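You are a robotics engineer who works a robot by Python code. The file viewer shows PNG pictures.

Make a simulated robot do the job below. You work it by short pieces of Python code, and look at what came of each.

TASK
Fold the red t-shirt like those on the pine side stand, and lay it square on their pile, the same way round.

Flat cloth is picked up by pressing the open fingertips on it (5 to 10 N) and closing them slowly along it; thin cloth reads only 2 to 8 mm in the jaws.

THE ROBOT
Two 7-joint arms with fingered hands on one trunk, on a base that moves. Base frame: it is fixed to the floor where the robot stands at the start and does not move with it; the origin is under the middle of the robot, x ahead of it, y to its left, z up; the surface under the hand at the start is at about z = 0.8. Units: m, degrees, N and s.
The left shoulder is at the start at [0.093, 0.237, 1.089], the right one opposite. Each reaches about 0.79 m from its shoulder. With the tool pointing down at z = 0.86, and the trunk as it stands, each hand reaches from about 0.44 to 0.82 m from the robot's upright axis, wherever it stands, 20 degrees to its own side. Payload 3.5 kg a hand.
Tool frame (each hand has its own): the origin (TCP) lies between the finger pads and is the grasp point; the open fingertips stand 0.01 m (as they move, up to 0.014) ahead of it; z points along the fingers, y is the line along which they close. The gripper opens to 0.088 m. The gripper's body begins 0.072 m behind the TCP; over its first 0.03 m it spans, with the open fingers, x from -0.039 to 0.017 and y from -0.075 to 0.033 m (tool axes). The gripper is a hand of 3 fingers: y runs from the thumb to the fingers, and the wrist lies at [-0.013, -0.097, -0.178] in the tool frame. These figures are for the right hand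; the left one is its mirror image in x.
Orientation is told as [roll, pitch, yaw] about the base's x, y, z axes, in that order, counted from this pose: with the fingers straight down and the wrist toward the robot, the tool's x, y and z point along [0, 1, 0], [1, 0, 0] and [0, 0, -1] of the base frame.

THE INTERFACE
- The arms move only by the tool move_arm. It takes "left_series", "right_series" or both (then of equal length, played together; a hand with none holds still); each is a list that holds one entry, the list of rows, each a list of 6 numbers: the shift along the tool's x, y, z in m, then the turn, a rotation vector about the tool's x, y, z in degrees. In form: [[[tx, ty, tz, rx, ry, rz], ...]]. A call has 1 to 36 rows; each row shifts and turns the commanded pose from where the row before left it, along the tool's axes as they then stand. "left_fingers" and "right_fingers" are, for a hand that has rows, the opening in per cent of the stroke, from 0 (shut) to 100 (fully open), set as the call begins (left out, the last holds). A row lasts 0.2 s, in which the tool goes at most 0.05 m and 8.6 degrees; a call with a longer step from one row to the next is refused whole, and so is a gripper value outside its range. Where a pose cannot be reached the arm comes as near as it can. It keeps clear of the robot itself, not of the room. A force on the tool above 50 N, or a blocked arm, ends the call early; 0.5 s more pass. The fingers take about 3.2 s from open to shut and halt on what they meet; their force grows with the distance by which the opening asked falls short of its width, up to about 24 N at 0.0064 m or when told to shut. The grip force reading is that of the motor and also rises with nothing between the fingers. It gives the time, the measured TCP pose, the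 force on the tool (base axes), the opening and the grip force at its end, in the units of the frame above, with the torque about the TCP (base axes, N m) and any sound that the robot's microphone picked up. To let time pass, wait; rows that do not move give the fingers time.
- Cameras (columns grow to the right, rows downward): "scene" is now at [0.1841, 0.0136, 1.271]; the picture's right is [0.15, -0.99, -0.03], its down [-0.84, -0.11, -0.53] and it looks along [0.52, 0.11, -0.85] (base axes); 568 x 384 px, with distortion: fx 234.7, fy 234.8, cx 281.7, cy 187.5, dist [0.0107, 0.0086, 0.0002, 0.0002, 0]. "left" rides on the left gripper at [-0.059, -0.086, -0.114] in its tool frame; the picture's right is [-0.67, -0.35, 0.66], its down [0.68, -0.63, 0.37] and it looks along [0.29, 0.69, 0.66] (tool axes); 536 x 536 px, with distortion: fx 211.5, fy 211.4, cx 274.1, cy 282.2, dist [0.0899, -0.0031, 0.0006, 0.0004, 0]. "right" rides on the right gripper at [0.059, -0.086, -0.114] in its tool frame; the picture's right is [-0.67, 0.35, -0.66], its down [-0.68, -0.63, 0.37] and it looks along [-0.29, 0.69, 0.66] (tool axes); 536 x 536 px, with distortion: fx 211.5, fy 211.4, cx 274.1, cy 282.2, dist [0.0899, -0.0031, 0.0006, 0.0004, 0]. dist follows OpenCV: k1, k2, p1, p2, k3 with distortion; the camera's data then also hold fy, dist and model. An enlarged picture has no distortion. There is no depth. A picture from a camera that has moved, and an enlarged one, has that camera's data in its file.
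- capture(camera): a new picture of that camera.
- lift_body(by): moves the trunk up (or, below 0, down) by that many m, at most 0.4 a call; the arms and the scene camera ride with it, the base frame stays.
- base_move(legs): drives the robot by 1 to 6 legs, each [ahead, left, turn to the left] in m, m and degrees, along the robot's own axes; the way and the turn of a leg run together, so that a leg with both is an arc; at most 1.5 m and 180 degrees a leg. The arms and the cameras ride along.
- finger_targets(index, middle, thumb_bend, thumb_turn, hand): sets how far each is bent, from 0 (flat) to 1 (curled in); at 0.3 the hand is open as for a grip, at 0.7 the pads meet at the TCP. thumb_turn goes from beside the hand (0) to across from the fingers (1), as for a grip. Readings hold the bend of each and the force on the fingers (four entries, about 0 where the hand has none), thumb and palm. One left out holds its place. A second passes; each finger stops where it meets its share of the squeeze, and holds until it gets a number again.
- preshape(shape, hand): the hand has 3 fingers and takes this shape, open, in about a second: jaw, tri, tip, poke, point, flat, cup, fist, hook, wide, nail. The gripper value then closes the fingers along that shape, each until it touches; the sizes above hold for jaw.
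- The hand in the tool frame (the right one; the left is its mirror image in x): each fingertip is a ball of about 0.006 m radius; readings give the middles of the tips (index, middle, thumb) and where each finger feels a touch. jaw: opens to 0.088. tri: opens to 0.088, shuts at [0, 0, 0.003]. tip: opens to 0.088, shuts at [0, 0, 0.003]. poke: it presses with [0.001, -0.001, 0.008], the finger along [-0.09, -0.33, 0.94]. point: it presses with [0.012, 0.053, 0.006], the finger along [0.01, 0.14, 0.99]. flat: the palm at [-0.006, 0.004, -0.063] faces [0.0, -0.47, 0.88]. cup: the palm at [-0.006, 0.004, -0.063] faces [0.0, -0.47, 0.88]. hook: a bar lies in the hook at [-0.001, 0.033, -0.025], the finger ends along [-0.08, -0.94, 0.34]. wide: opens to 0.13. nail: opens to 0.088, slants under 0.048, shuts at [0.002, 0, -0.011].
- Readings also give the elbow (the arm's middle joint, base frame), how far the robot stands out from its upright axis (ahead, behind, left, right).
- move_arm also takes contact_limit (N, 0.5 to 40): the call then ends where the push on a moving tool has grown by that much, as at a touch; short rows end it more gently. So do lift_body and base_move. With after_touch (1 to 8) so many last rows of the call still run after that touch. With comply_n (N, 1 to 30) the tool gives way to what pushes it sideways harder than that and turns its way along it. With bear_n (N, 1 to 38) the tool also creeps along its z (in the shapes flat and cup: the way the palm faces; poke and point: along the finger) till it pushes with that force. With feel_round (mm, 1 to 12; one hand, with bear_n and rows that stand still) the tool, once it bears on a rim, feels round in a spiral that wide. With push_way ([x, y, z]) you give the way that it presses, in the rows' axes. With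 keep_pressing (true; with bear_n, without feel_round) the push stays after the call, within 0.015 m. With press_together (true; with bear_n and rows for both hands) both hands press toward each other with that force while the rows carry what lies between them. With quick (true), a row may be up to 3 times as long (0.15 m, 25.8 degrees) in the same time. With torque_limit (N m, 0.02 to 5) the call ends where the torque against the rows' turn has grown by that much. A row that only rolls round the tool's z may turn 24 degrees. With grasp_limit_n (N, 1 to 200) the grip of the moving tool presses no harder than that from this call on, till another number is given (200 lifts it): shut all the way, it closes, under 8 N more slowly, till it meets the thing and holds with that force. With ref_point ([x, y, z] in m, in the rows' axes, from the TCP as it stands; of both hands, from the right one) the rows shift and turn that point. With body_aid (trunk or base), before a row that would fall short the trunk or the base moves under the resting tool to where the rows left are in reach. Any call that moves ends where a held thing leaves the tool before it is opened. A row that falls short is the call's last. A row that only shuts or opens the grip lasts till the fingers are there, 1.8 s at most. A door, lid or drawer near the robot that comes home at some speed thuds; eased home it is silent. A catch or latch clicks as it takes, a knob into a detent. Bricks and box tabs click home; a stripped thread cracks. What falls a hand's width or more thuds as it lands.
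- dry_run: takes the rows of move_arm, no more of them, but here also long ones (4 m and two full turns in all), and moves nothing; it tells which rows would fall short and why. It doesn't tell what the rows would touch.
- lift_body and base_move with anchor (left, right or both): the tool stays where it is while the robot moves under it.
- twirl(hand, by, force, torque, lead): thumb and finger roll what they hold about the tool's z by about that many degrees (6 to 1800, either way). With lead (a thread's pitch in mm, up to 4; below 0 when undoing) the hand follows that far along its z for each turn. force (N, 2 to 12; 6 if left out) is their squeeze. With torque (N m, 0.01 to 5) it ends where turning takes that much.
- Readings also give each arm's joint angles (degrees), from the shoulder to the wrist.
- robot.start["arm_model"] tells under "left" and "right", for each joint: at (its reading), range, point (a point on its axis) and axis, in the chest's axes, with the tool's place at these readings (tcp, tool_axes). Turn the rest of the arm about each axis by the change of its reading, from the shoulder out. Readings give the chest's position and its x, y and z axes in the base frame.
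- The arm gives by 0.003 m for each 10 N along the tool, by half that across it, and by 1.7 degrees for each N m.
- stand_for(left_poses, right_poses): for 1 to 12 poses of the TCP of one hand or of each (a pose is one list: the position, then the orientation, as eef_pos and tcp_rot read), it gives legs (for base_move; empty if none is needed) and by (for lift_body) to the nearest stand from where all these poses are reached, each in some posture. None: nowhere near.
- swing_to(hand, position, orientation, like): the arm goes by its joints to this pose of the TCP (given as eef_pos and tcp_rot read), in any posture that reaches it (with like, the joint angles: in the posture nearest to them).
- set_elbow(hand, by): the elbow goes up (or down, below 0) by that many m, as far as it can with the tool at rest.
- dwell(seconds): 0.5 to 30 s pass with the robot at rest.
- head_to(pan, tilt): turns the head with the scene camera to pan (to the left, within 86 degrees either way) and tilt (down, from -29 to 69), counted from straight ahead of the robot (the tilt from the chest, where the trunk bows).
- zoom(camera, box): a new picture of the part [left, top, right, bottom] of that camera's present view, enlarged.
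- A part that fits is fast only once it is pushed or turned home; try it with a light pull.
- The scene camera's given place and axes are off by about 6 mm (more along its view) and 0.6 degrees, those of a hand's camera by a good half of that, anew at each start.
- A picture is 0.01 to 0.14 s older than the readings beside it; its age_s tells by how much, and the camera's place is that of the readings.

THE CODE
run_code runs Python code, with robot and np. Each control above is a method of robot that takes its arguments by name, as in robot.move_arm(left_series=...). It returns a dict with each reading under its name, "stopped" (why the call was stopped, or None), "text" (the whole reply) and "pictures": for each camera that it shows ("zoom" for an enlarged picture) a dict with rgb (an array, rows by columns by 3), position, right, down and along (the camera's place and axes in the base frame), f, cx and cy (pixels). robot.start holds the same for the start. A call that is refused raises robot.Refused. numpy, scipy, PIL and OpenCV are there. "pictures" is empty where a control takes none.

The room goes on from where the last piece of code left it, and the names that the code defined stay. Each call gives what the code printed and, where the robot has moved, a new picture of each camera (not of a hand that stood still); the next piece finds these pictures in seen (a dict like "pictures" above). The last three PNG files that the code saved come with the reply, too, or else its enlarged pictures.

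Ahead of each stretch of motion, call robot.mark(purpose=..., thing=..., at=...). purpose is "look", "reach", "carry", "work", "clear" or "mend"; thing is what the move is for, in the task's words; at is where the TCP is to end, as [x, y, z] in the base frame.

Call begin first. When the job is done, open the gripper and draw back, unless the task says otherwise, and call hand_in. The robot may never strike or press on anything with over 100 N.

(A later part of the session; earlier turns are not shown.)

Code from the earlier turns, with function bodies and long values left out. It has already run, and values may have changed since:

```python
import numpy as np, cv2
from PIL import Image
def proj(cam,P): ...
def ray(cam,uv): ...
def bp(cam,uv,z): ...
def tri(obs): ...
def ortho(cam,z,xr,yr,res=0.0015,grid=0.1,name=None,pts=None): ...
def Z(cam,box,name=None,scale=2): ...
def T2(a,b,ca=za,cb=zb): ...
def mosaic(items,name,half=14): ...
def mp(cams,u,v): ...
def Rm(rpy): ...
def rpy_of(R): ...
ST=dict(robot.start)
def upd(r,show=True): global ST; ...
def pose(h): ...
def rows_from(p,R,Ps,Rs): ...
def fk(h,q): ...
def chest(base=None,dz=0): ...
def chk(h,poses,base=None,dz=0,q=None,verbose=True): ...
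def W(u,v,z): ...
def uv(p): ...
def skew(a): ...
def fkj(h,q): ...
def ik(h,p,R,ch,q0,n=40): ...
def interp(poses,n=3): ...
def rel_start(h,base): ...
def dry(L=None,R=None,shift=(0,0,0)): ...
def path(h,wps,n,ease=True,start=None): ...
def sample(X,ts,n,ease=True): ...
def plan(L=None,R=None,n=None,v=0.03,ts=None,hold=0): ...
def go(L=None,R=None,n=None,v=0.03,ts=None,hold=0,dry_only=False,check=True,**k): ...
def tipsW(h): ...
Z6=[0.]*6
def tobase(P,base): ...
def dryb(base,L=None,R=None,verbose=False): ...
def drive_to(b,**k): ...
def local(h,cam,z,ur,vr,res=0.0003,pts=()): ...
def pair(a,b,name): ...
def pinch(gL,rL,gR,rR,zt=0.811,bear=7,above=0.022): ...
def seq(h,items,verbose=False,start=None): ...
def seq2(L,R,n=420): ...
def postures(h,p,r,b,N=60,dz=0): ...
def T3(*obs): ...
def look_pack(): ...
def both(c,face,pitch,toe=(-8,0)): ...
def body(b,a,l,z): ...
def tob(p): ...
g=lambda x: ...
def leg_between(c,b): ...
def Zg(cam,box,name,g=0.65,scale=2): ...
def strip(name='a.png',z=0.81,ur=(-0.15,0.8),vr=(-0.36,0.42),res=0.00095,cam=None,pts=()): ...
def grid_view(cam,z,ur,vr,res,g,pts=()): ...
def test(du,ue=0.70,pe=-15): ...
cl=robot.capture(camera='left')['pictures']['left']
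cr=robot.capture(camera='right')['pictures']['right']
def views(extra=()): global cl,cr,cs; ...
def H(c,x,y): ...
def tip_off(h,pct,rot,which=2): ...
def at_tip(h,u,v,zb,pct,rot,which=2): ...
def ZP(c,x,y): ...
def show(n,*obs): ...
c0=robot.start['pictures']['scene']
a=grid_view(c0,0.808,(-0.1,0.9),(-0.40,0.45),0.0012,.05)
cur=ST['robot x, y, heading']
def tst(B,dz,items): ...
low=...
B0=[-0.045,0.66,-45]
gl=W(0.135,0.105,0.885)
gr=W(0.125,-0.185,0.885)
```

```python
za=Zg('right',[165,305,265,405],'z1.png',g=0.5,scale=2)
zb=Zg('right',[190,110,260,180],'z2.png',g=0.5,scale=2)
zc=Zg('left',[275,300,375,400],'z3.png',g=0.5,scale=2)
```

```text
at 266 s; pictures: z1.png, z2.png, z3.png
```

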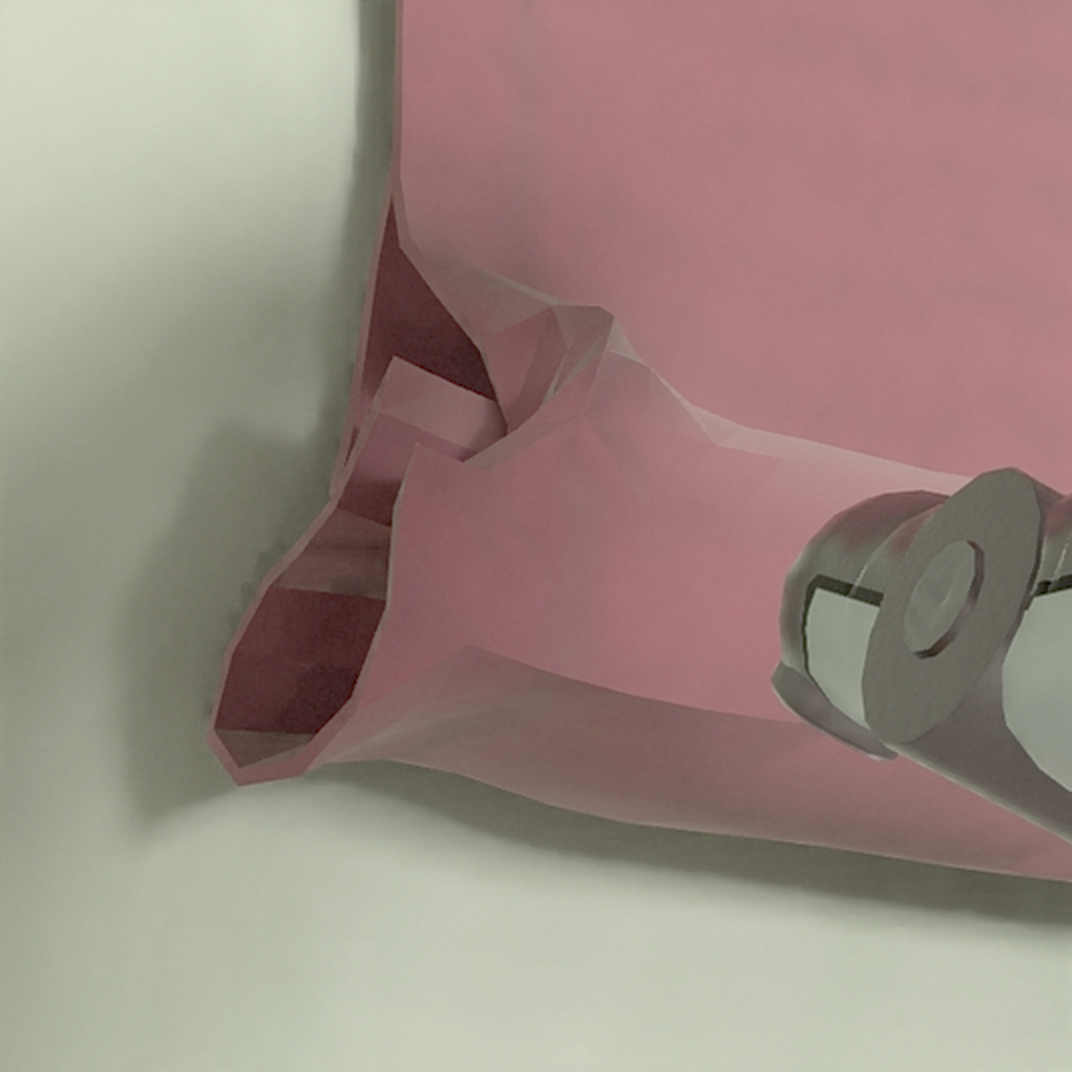

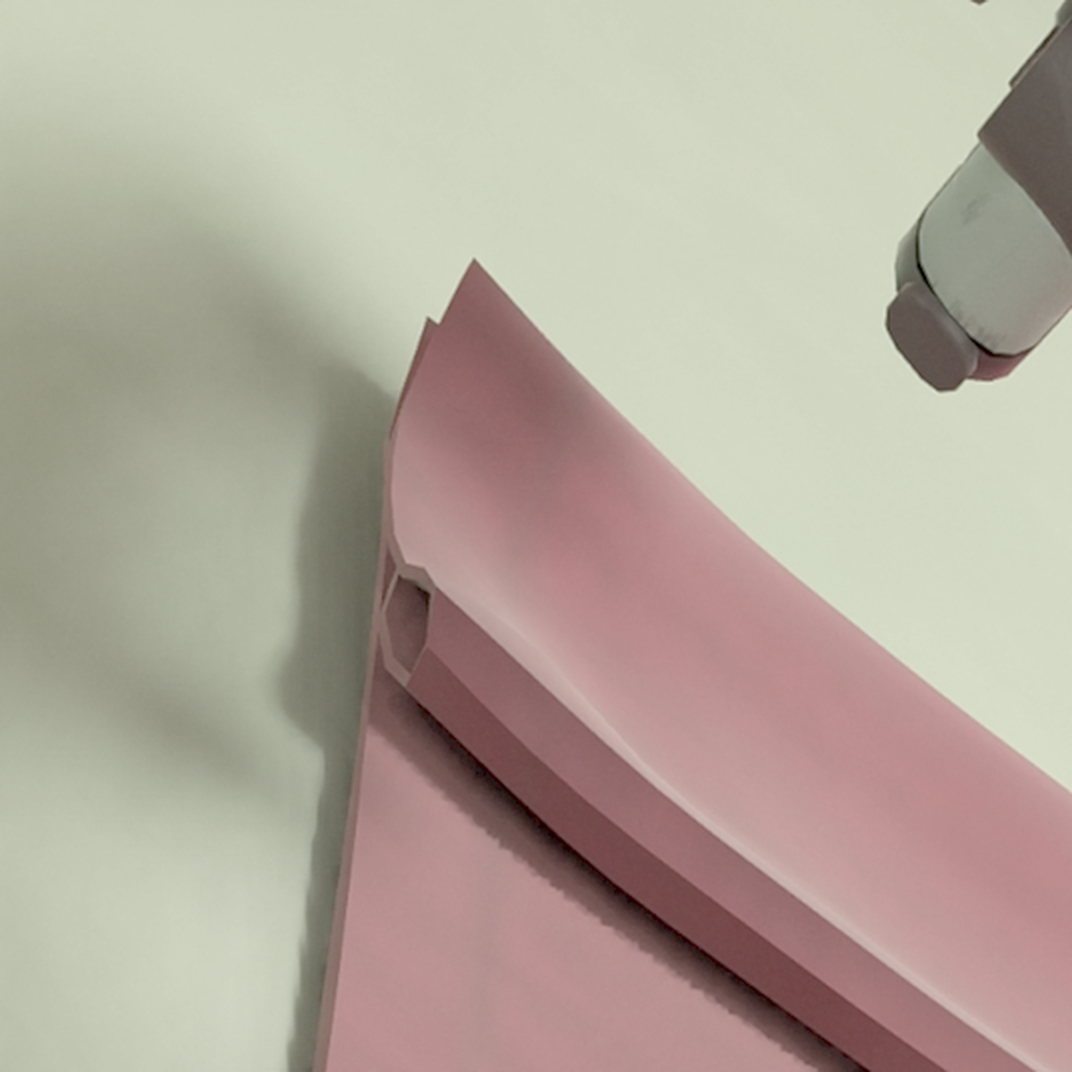

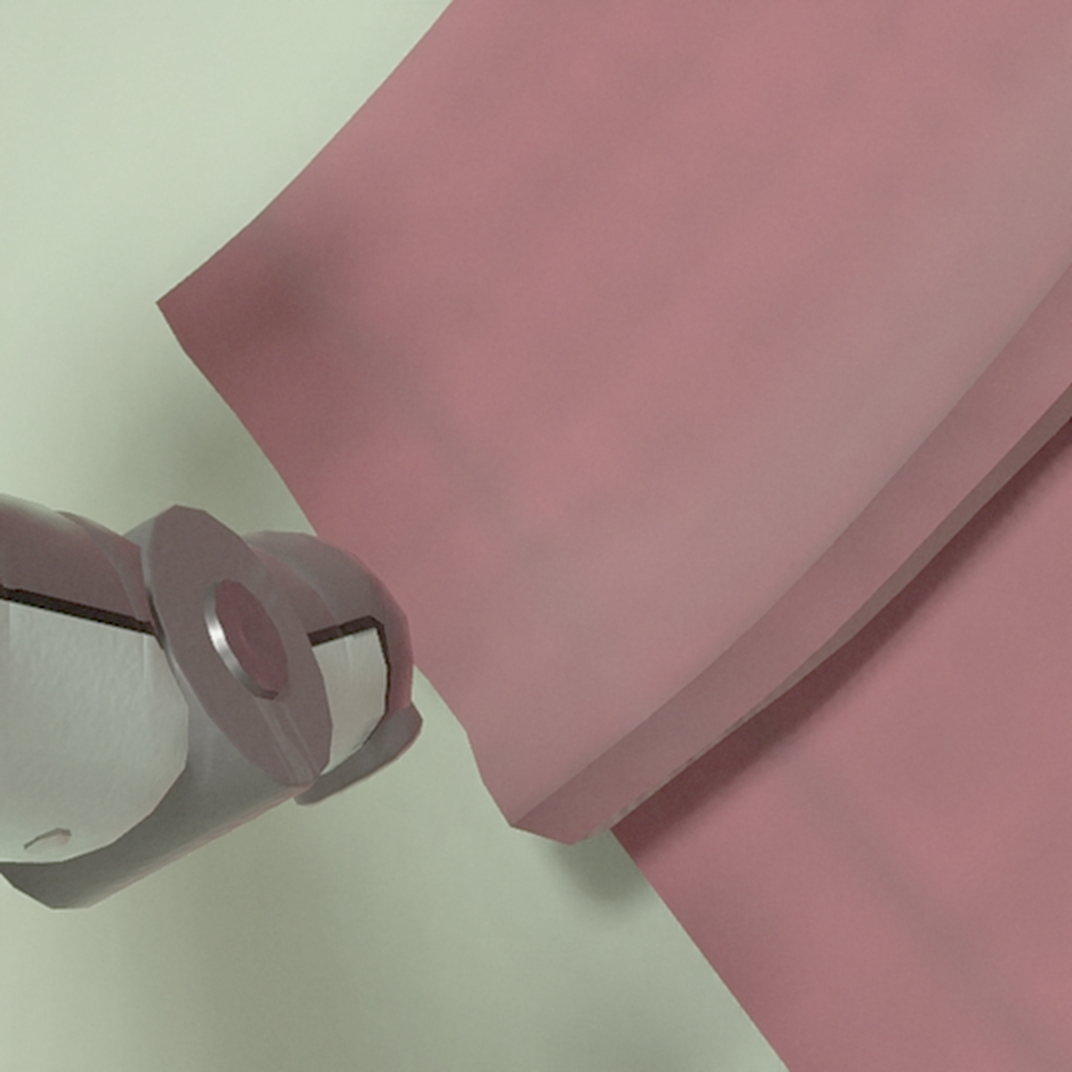

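```python
show('tube top',ZP(zb,424,568),ZP(zc,512,825))
show('tube top b',ZP(zb,436,590),ZP(zc,572,843))
show('tube top c',ZP(zb,432,645),ZP(zc,572,843))
show('tube back',ZP(zb,405,562),ZP(zc,465,735))
show('fold corner',ZP(zb,474,260),ZP(zc,157,301))
zs=Zg('scene',[265,165,315,200],'z1.png',g=0.5,scale=2)
for px in ((370,735),(345,920)):
    print([ (z,uv(bp(zb,(px[0]/2,px[1]/2),z)).tolist()) for z in (0.806,0.81,0.814)])
for px in ((640,868),(790,1068)):
    print([ (z,uv(bp(zc,(px[0]/2,px[1]/2),z)).tolist()) for z in (0.806,0.81,0.814)])
for px in ((240,783),(212,738),(470,647),(600,308),(395,357),(395,200),(640,820)):
    print(px,[ (z,uv(bp(za,(px[0]/2,px[1]/2),z)).tolist()) for z in (0.808,0.82,0.83)])
```

```text
tube top [0.111 0.091] 0.821 [[3.5, 10.6], [-11.4, 1.0]]
tube top b [0.113 0.087] 0.822 [[6.1, 17.8], [-19.5, 1.9]]
tube top c [0.114 0.087] 0.818 [[1.9, 5.4], [-6.1, 0.5]]
tube back [0.111 0.101] 0.816 [[1.6, 5.0], [-5.2, 0.5]]
fold corner [0.114 0.155] 0.82 [[0.7, 3.4], [-3.1, 0.2]]
[(0.806, [0.114, 0.089]), (0.81, [0.112, 0.083]), (0.814, [0.11, 0.076])]
[(0.806, [0.113, 0.06]), (0.81, [0.111, 0.054]), (0.814, [0.109, 0.047])]
[(0.806, [0.114, 0.087]), (0.81, [0.115, 0.085]), (0.814, [0.117, 0.083])]
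[(0.806, [0.114, 0.069]), (0.81, [0.115, 0.067]), (0.814, [0.116, 0.066])]
(240, 783) [(0.808, [0.106, -0.212]), (0.82, [0.101, -0.213]), (0.83, [0.097, -0.214])]
(212, 738) [(0.808, [0.104, -0.209]), (0.82, [0.099, -0.21]), (0.83, [0.095, -0.212])]
(470, 647) [(0.808, [0.124, -0.202]), (0.82, [0.118, -0.204]), (0.83, [0.113, -0.205])]
(600, 308) [(0.808, [0.135, -0.172]), (0.82, [0.128, -0.176]), (0.83, [0.122, -0.179])]
(395, 357) [(0.808, [0.116, -0.179]), (0.82, [0.11, -0.182]), (0.83, [0.105, -0.185])]
(395, 200) [(0.808, [0.114, -0.165]), (0.82, [0.109, -0.169]), (0.83, [0.104, -0.173])]
(640, 820) [(0.808, [0.141, -0.215]), (0.82, [0.133, -0.216]), (0.83, [0.127, -0.217])]
at 266 s; pictures: z1.png
```

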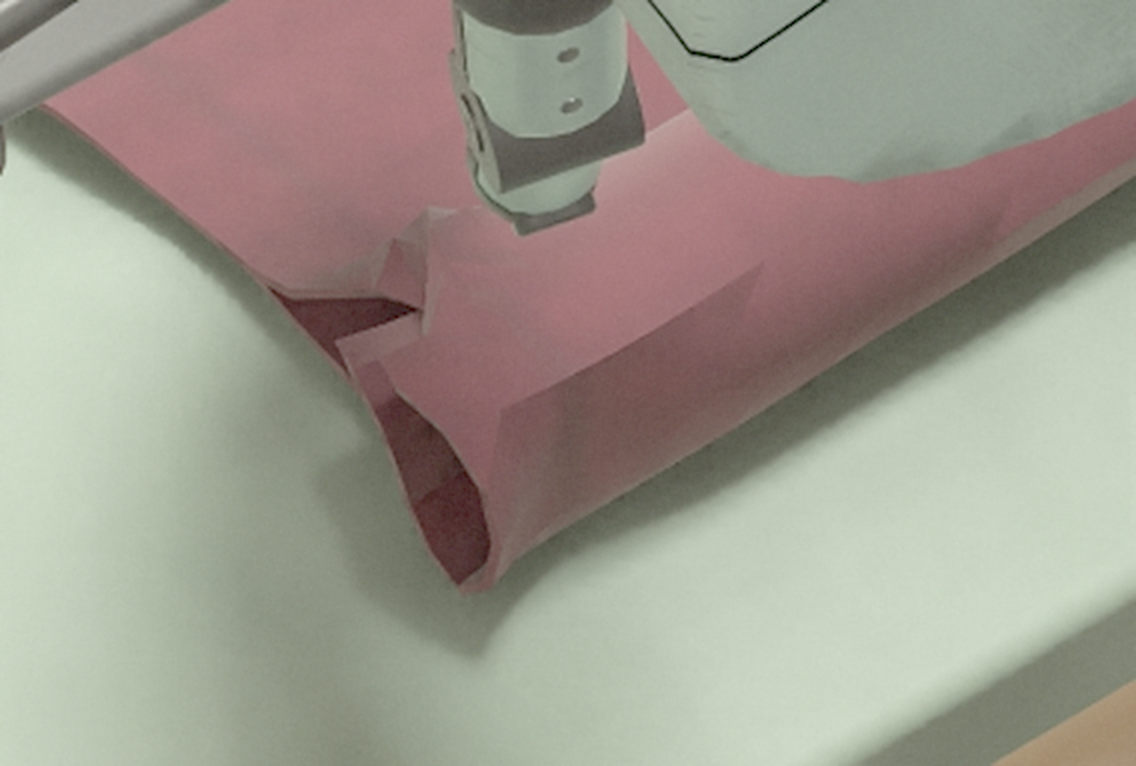

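```python
rl=[0,-3,0];rr=[0,0,-10]
gl=W(0.128,0.098,0.820);gr=W(0.127,-0.198,0.8135)
robot.mark(purpose='reach',thing='hem of the red t-shirt',at=[float(x) for x in gl])
r=go(L=[(gl+[0,0,0.025],rl),(gl,rl)],R=[(gr+[0,0,0.028],rr),(gr,rr)],v=0.014)
if r:
    for h in ('left','right'): print(h,[(uv(t).tolist(),round(float(t[2])-0.006,4)) for t in tipsW(h)])
    r=upd(robot.move_arm(left_series=[[Z6]],right_series=[[Z6]],left_fingers=0,right_fingers=0))
    for h in ('left','right'): print(h,[(uv(t).tolist(),round(float(t[2])-0.006,4)) for t in tipsW(h)])
    views()
```

```text
t 267.9 stopped None base [-0.0513, 0.6571, -44.8]
  left [0.6268, 0.373, 0.8199] [0.1, -3.0, 0.0] F [-0.1, -0.3, 1.2] w 0.0444 gf 0.1 ff [0.0, 0.0, 0.0, 0.0, 0.0, 0.0]
  right [0.3313, 0.3438, 0.8131] [0.0, 0.2, -10.1] F [-0.3, -0.4, 0.0] w 0.0444 gf 0.0 ff [0.1, 0.1, 0.0, 0.1, 0.0, 0.0]
left [([0.136, 0.127], 0.8121), ([0.122, 0.129], 0.8128), ([0.125, 0.07], 0.8099)]
right [([0.13, -0.169], 0.8035), ([0.143, -0.173], 0.8032), ([0.118, -0.226], 0.8042)]
t 271.0 stopped None base [-0.0514, 0.6571, -44.8]
  left [0.6265, 0.3729, 0.8204] [0.0, -3.0, 0.0] F [-1.0, -0.7, 1.4] w 0.0 gf 24.3 ff [0.0, 0.0, 0.0, 0.1, 0.0, 0.1]
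  right [0.3307, 0.343, 0.814] [0.0, 0.1, -10.1] F [-0.3, -0.7, 2.1] w 0.0 gf 24.1 ff [0.0, 0.0, 0.0, 0.0, 0.1, 0.2]
left [([0.133, 0.096], 0.8124), ([0.12, 0.102], 0.8107), ([0.125, 0.098], 0.812)]
right [([0.124, -0.192], 0.8038), ([0.136, -0.194], 0.8031), ([0.126, -0.205], 0.8044)]
at 271 s; pictures: scene, right, left, s.png, h.png
```

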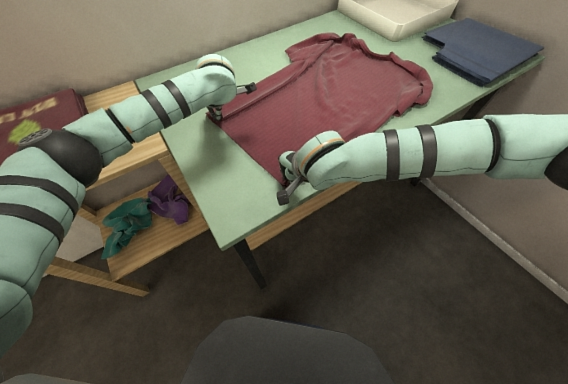

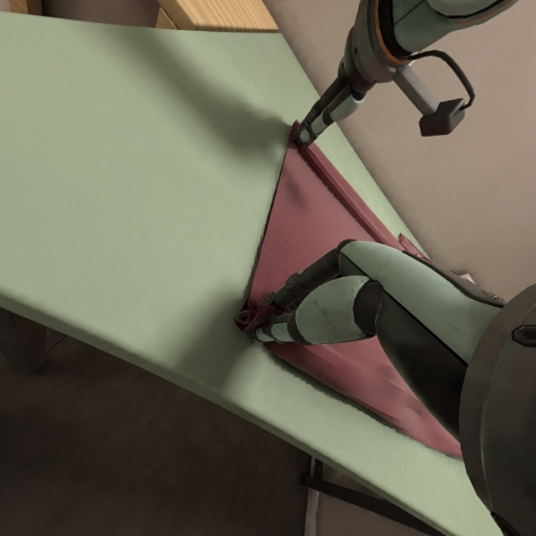

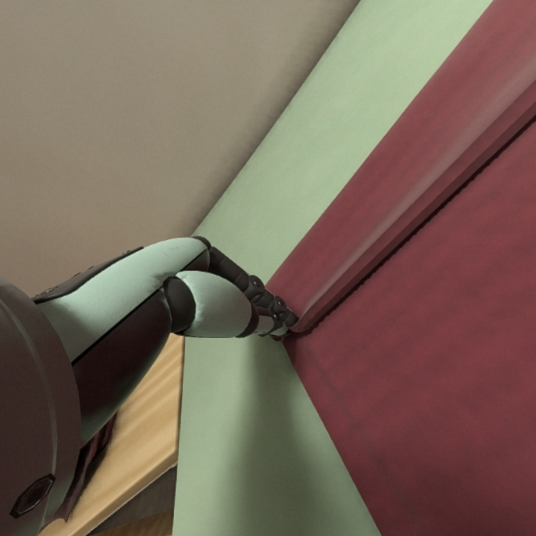

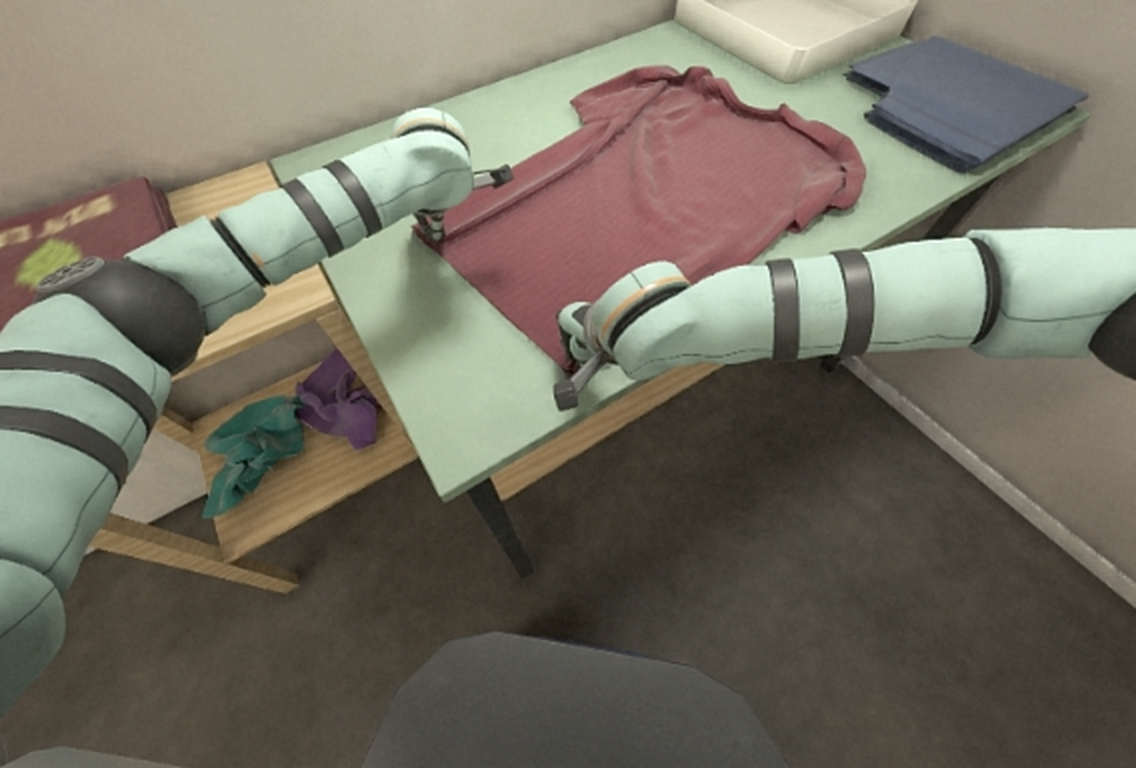

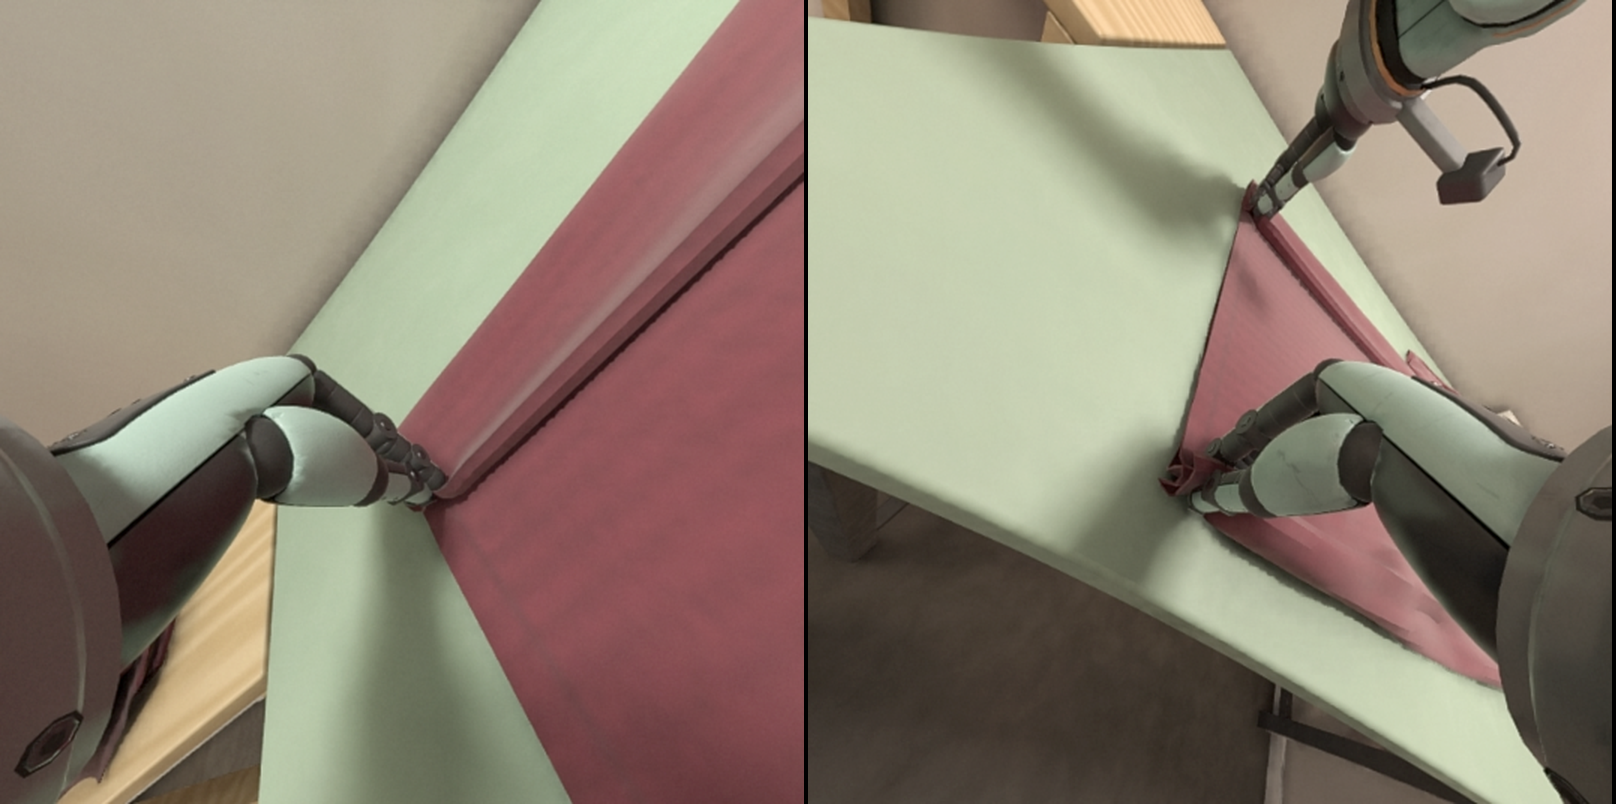

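```python
gl=W(0.135,0.125,0.89);gr=W(0.135,-0.195,0.88)
robot.mark(purpose='mend',thing='red t-shirt',at=[float(x) for x in gl])
r=go(L=[(W(0.13,0.104,0.855),[0,-5,-3]),(gl,[0,-8,-6])],R=[(W(0.13,-0.197,0.847),[0,-3,-13]),(gr,[0,-6,-17])],v=0.015)
views()
```

```text
t 272.7 stopped None base [-0.0513, 0.6571, -44.8]
  left [0.6541, 0.3688, 0.8895] [-0.2, -8.0, -5.9] F [-0.4, -0.5, -0.9] w 0.0 gf 24.3 ff [0.0, 0.0, 0.1, 0.0, 0.1, 0.1]
  right [0.3356, 0.3355, 0.8796] [0.1, -6.1, -16.8] F [-0.1, -0.7, 0.2] w 0.0 gf 23.7 ff [0.1, 0.1, 0.1, 0.0, 0.1, 0.0]
at 273 s; pictures: scene, right, left, s.png, h.png
```

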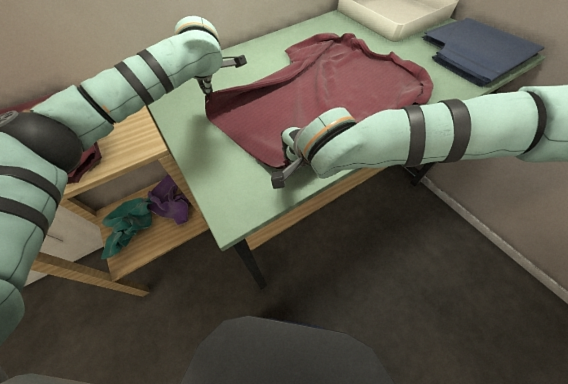

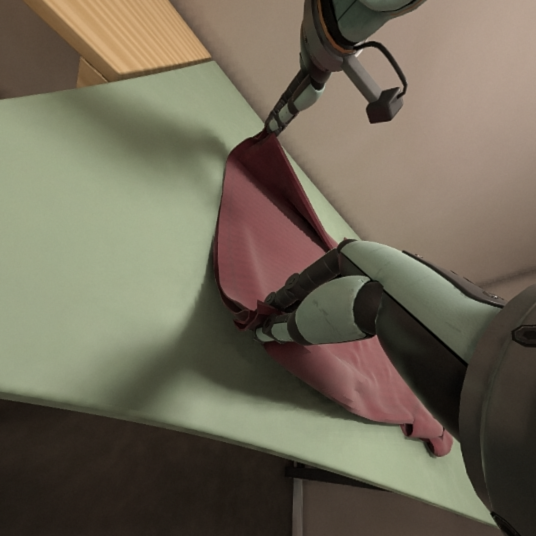

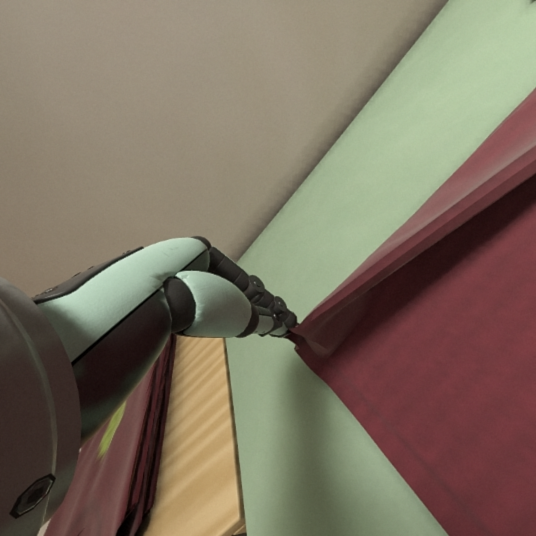

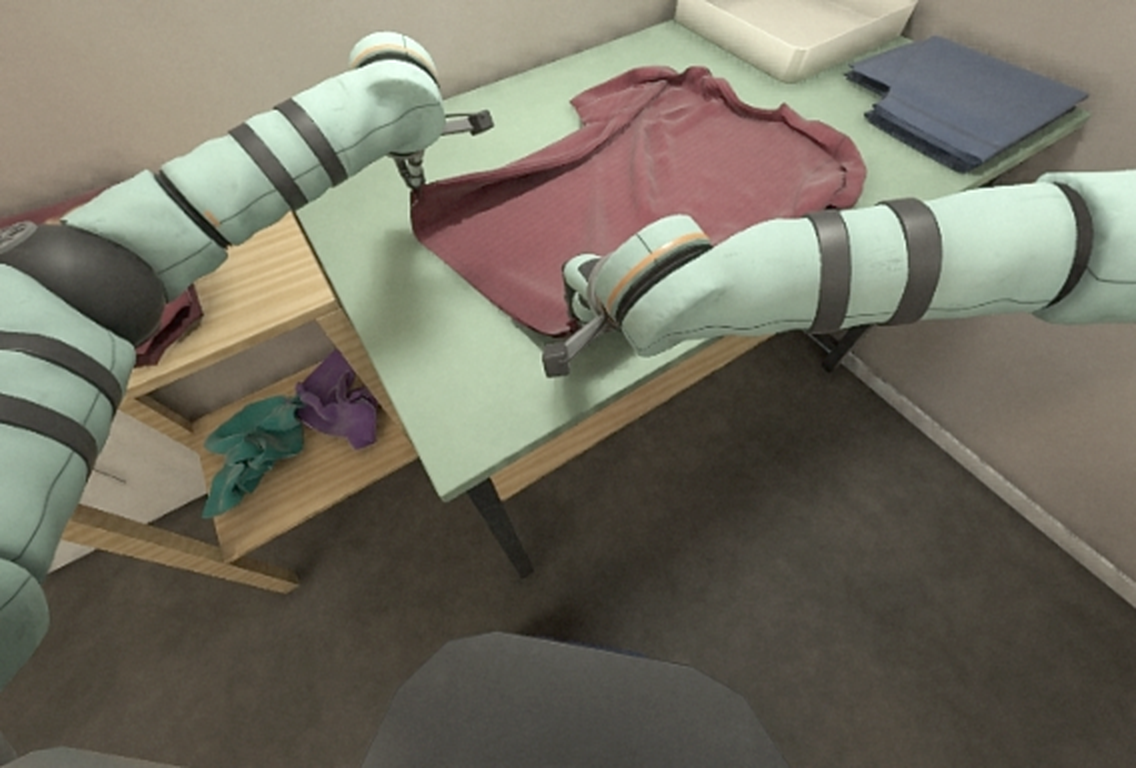

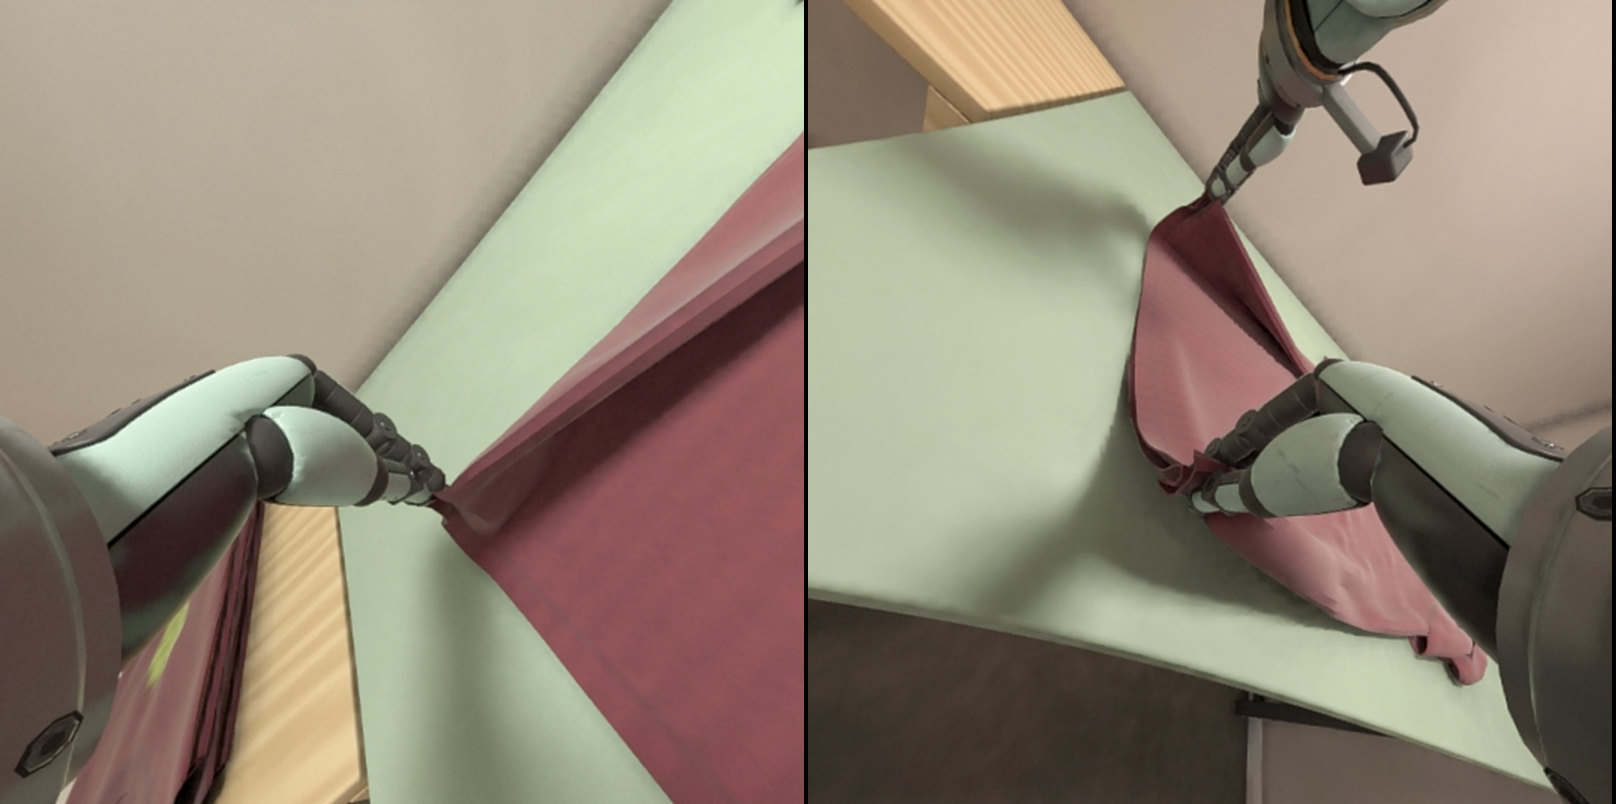

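```python
L=[(W(0.135,0.185,0.97),[0,-20,-20]),(W(0.125,0.205,1.12),[0,-45,-38]),(W(0.115,0.208,1.32),[0,-70,-48])]
R=[(W(0.135,-0.195,0.97),[0,-14,-28]),(W(0.125,-0.195,1.12),[0,-38,-42]),(W(0.115,-0.195,1.32),[0,-62,-50])]
robot.mark(purpose='mend',thing='red t-shirt',at=[float(x) for x in L[-1][0]+[0,0,0.2]])
r=go(L=L,R=R,v=0.025)
views()
```

```text
t 277.3 stopped None base [-0.0513, 0.6571, -44.8]
  left [0.7332, 0.3969, 1.3206] [0.5, -70.2, -48.6] F [0.5, 1.4, -2.7] w 0.0 gf 24.8 ff [0.0, 0.0, 0.1, 0.0, 0.0, 0.0]
  right [0.3346, 0.3551, 1.3201] [-0.7, -62.0, -49.4] F [0.9, -0.2, -2.2] w 0.0 gf 23.6 ff [0.0, 0.0, 0.0, 0.0, 0.1, 0.1]
at 277 s; pictures: scene, right, left, s.png, h.png
```

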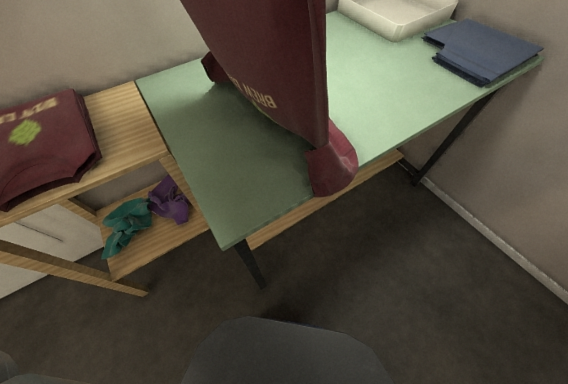

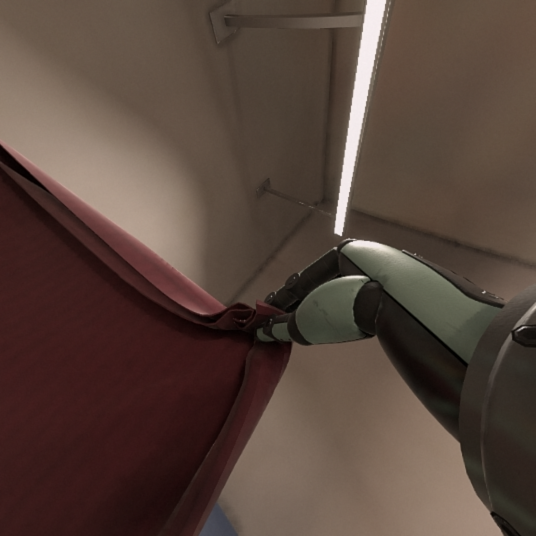

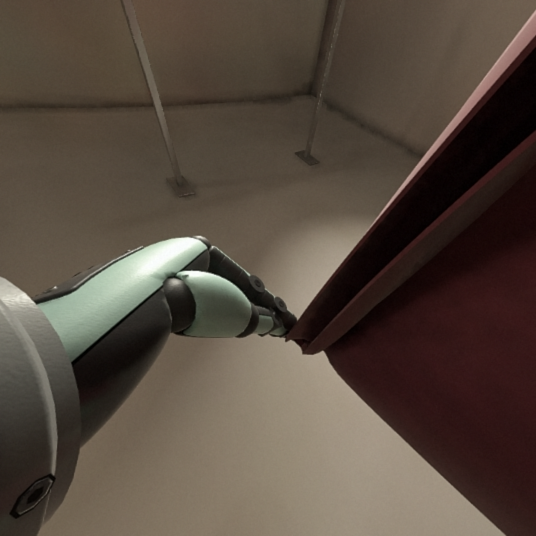

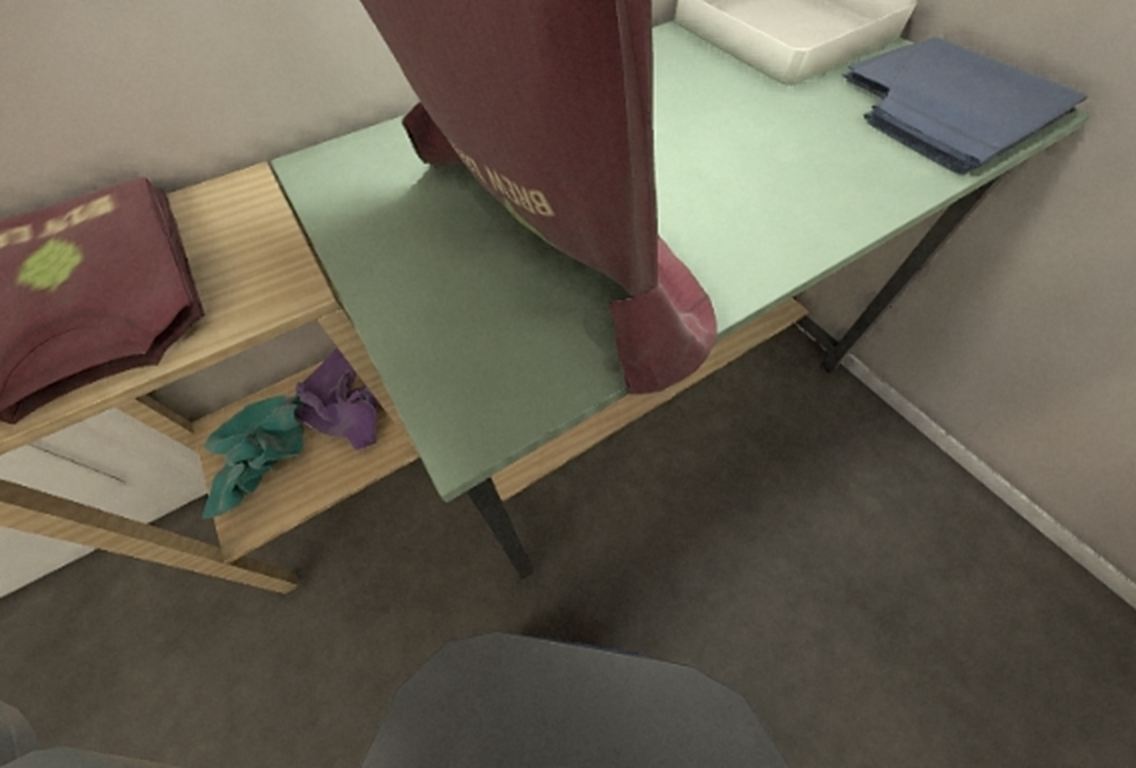

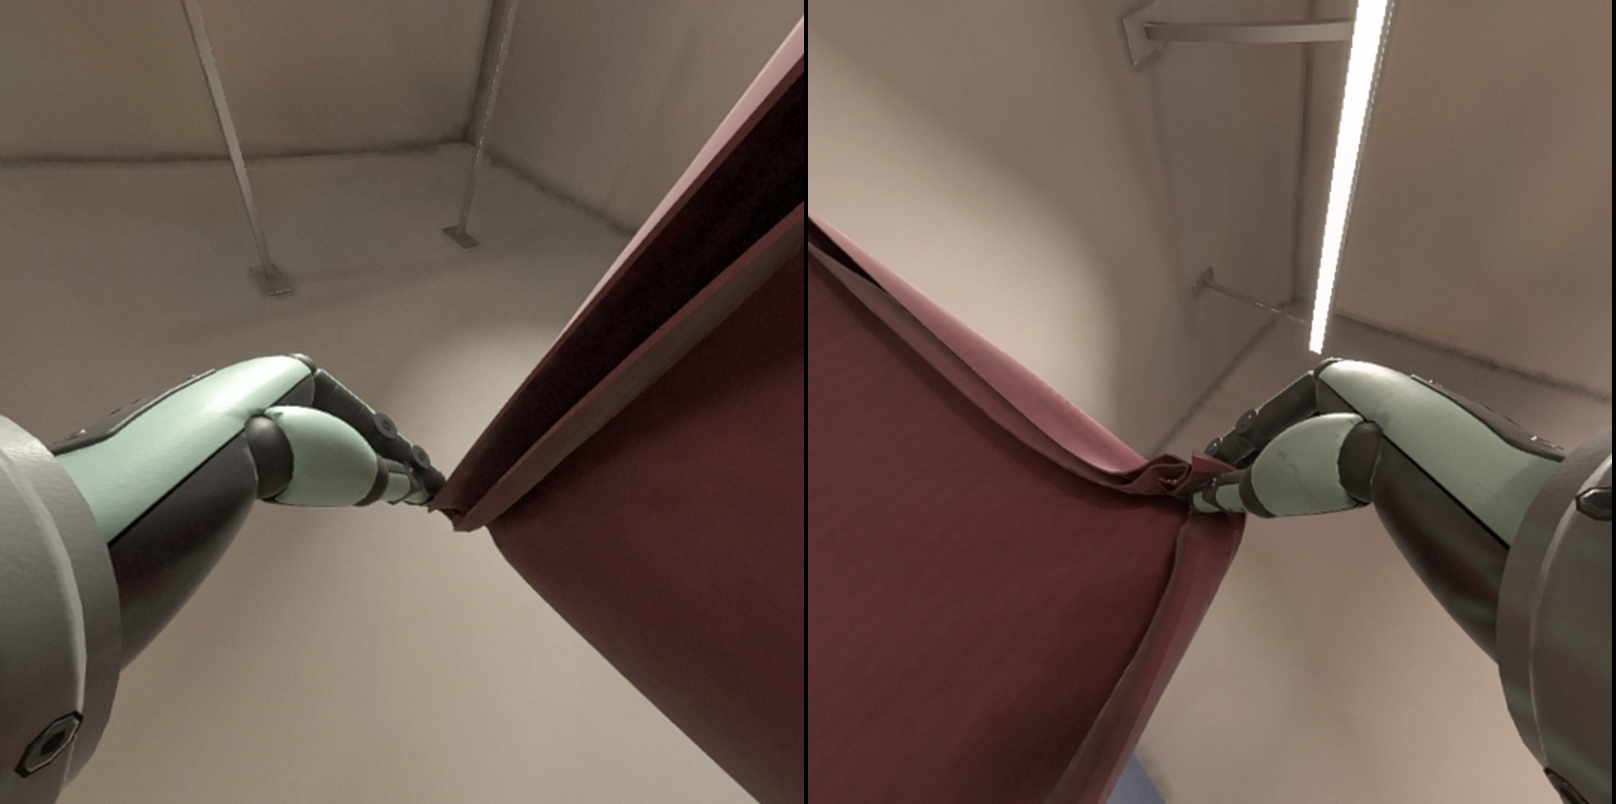

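```python
p1=show('plate1',H(cl,268,272),H(cr,1148,32));p2=show('plate2',H(cl,462,233),H(cr,1207,284));print(p1,p2)
for px in ((1345,30),(1310,323),(1316,352),(1370,0),(1335,200)):
    for z in (p1[2],p1[2]-0.03): print(px,np.round(bp(cr,((px[0]-808)/1.5,px[1]/1.5),z),3),end=' ')
    print()
print(ST['left_elbow'],ST['right_elbow'])
```

```text
plate1 [0.239 0.42 ] 1.901 [[0.7, -0.1], [-0.2, -1.2]]
plate2 [0.754 0.361] 1.937 [[0.0, 0.0], [0.0, -0.0]]
[0.95801816 0.29601769 1.90061657] [ 0.95307174 -0.2219056   1.93691137]
(1345, 30) [0.588 0.319 1.901] (1345, 30) [0.573 0.328 1.871] 
(1310, 323) [ 0.552 -0.152  1.901] (1310, 323) [ 0.539 -0.12   1.871] 
(1316, 352) [ 0.518 -0.245  1.901] (1316, 352) [ 0.506 -0.208  1.871] 
(1370, 0) [0.563 0.341 1.901] (1370, 0) [0.549 0.349 1.871] 
(1335, 200) [0.553 0.139 1.901] (1335, 200) [0.54  0.157 1.871] 
[0.482, 0.774, 1.152] [0.001, 0.289, 1.34]
at 277 s; pictures: none, as the robot has not moved
```

```python
robot.mark(purpose='mend',thing='red t-shirt',at=[float(x) for x in pose('left')[0]+[0,0,0.22]])
r=upd(robot.lift_body(by=0.22))
print(ST['chest position'],ST['chest axes'],ST['trunk travel left (down, up)'])
views()
```

```text
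t 280.6 stopped None base [-0.0513, 0.6571, -44.8]
  left [0.7358, 0.3962, 1.539] [0.3, -70.0, -48.3] F [-0.7, 1.7, -1.6] w 0.0 gf 23.8 ff [0.1, 0.0, 0.0, 0.0, 0.0, 0.0]
  right [0.3361, 0.3552, 1.5386] [-0.1, -62.1, -49.9] F [1.1, 0.4, -2.0] w 0.0 gf 23.9 ff [0.0, 0.0, 0.1, 0.0, 0.0, 0.0]
[-0.0624, 0.6695, 1.3163] [[0.7071, -0.7069, -0.0159], [0.707, 0.7072, -0.0017], [0.0124, -0.01, 0.9999]] [-0.391, 0.064]
at 281 s; pictures: scene, right, left, s.png, h.png
```

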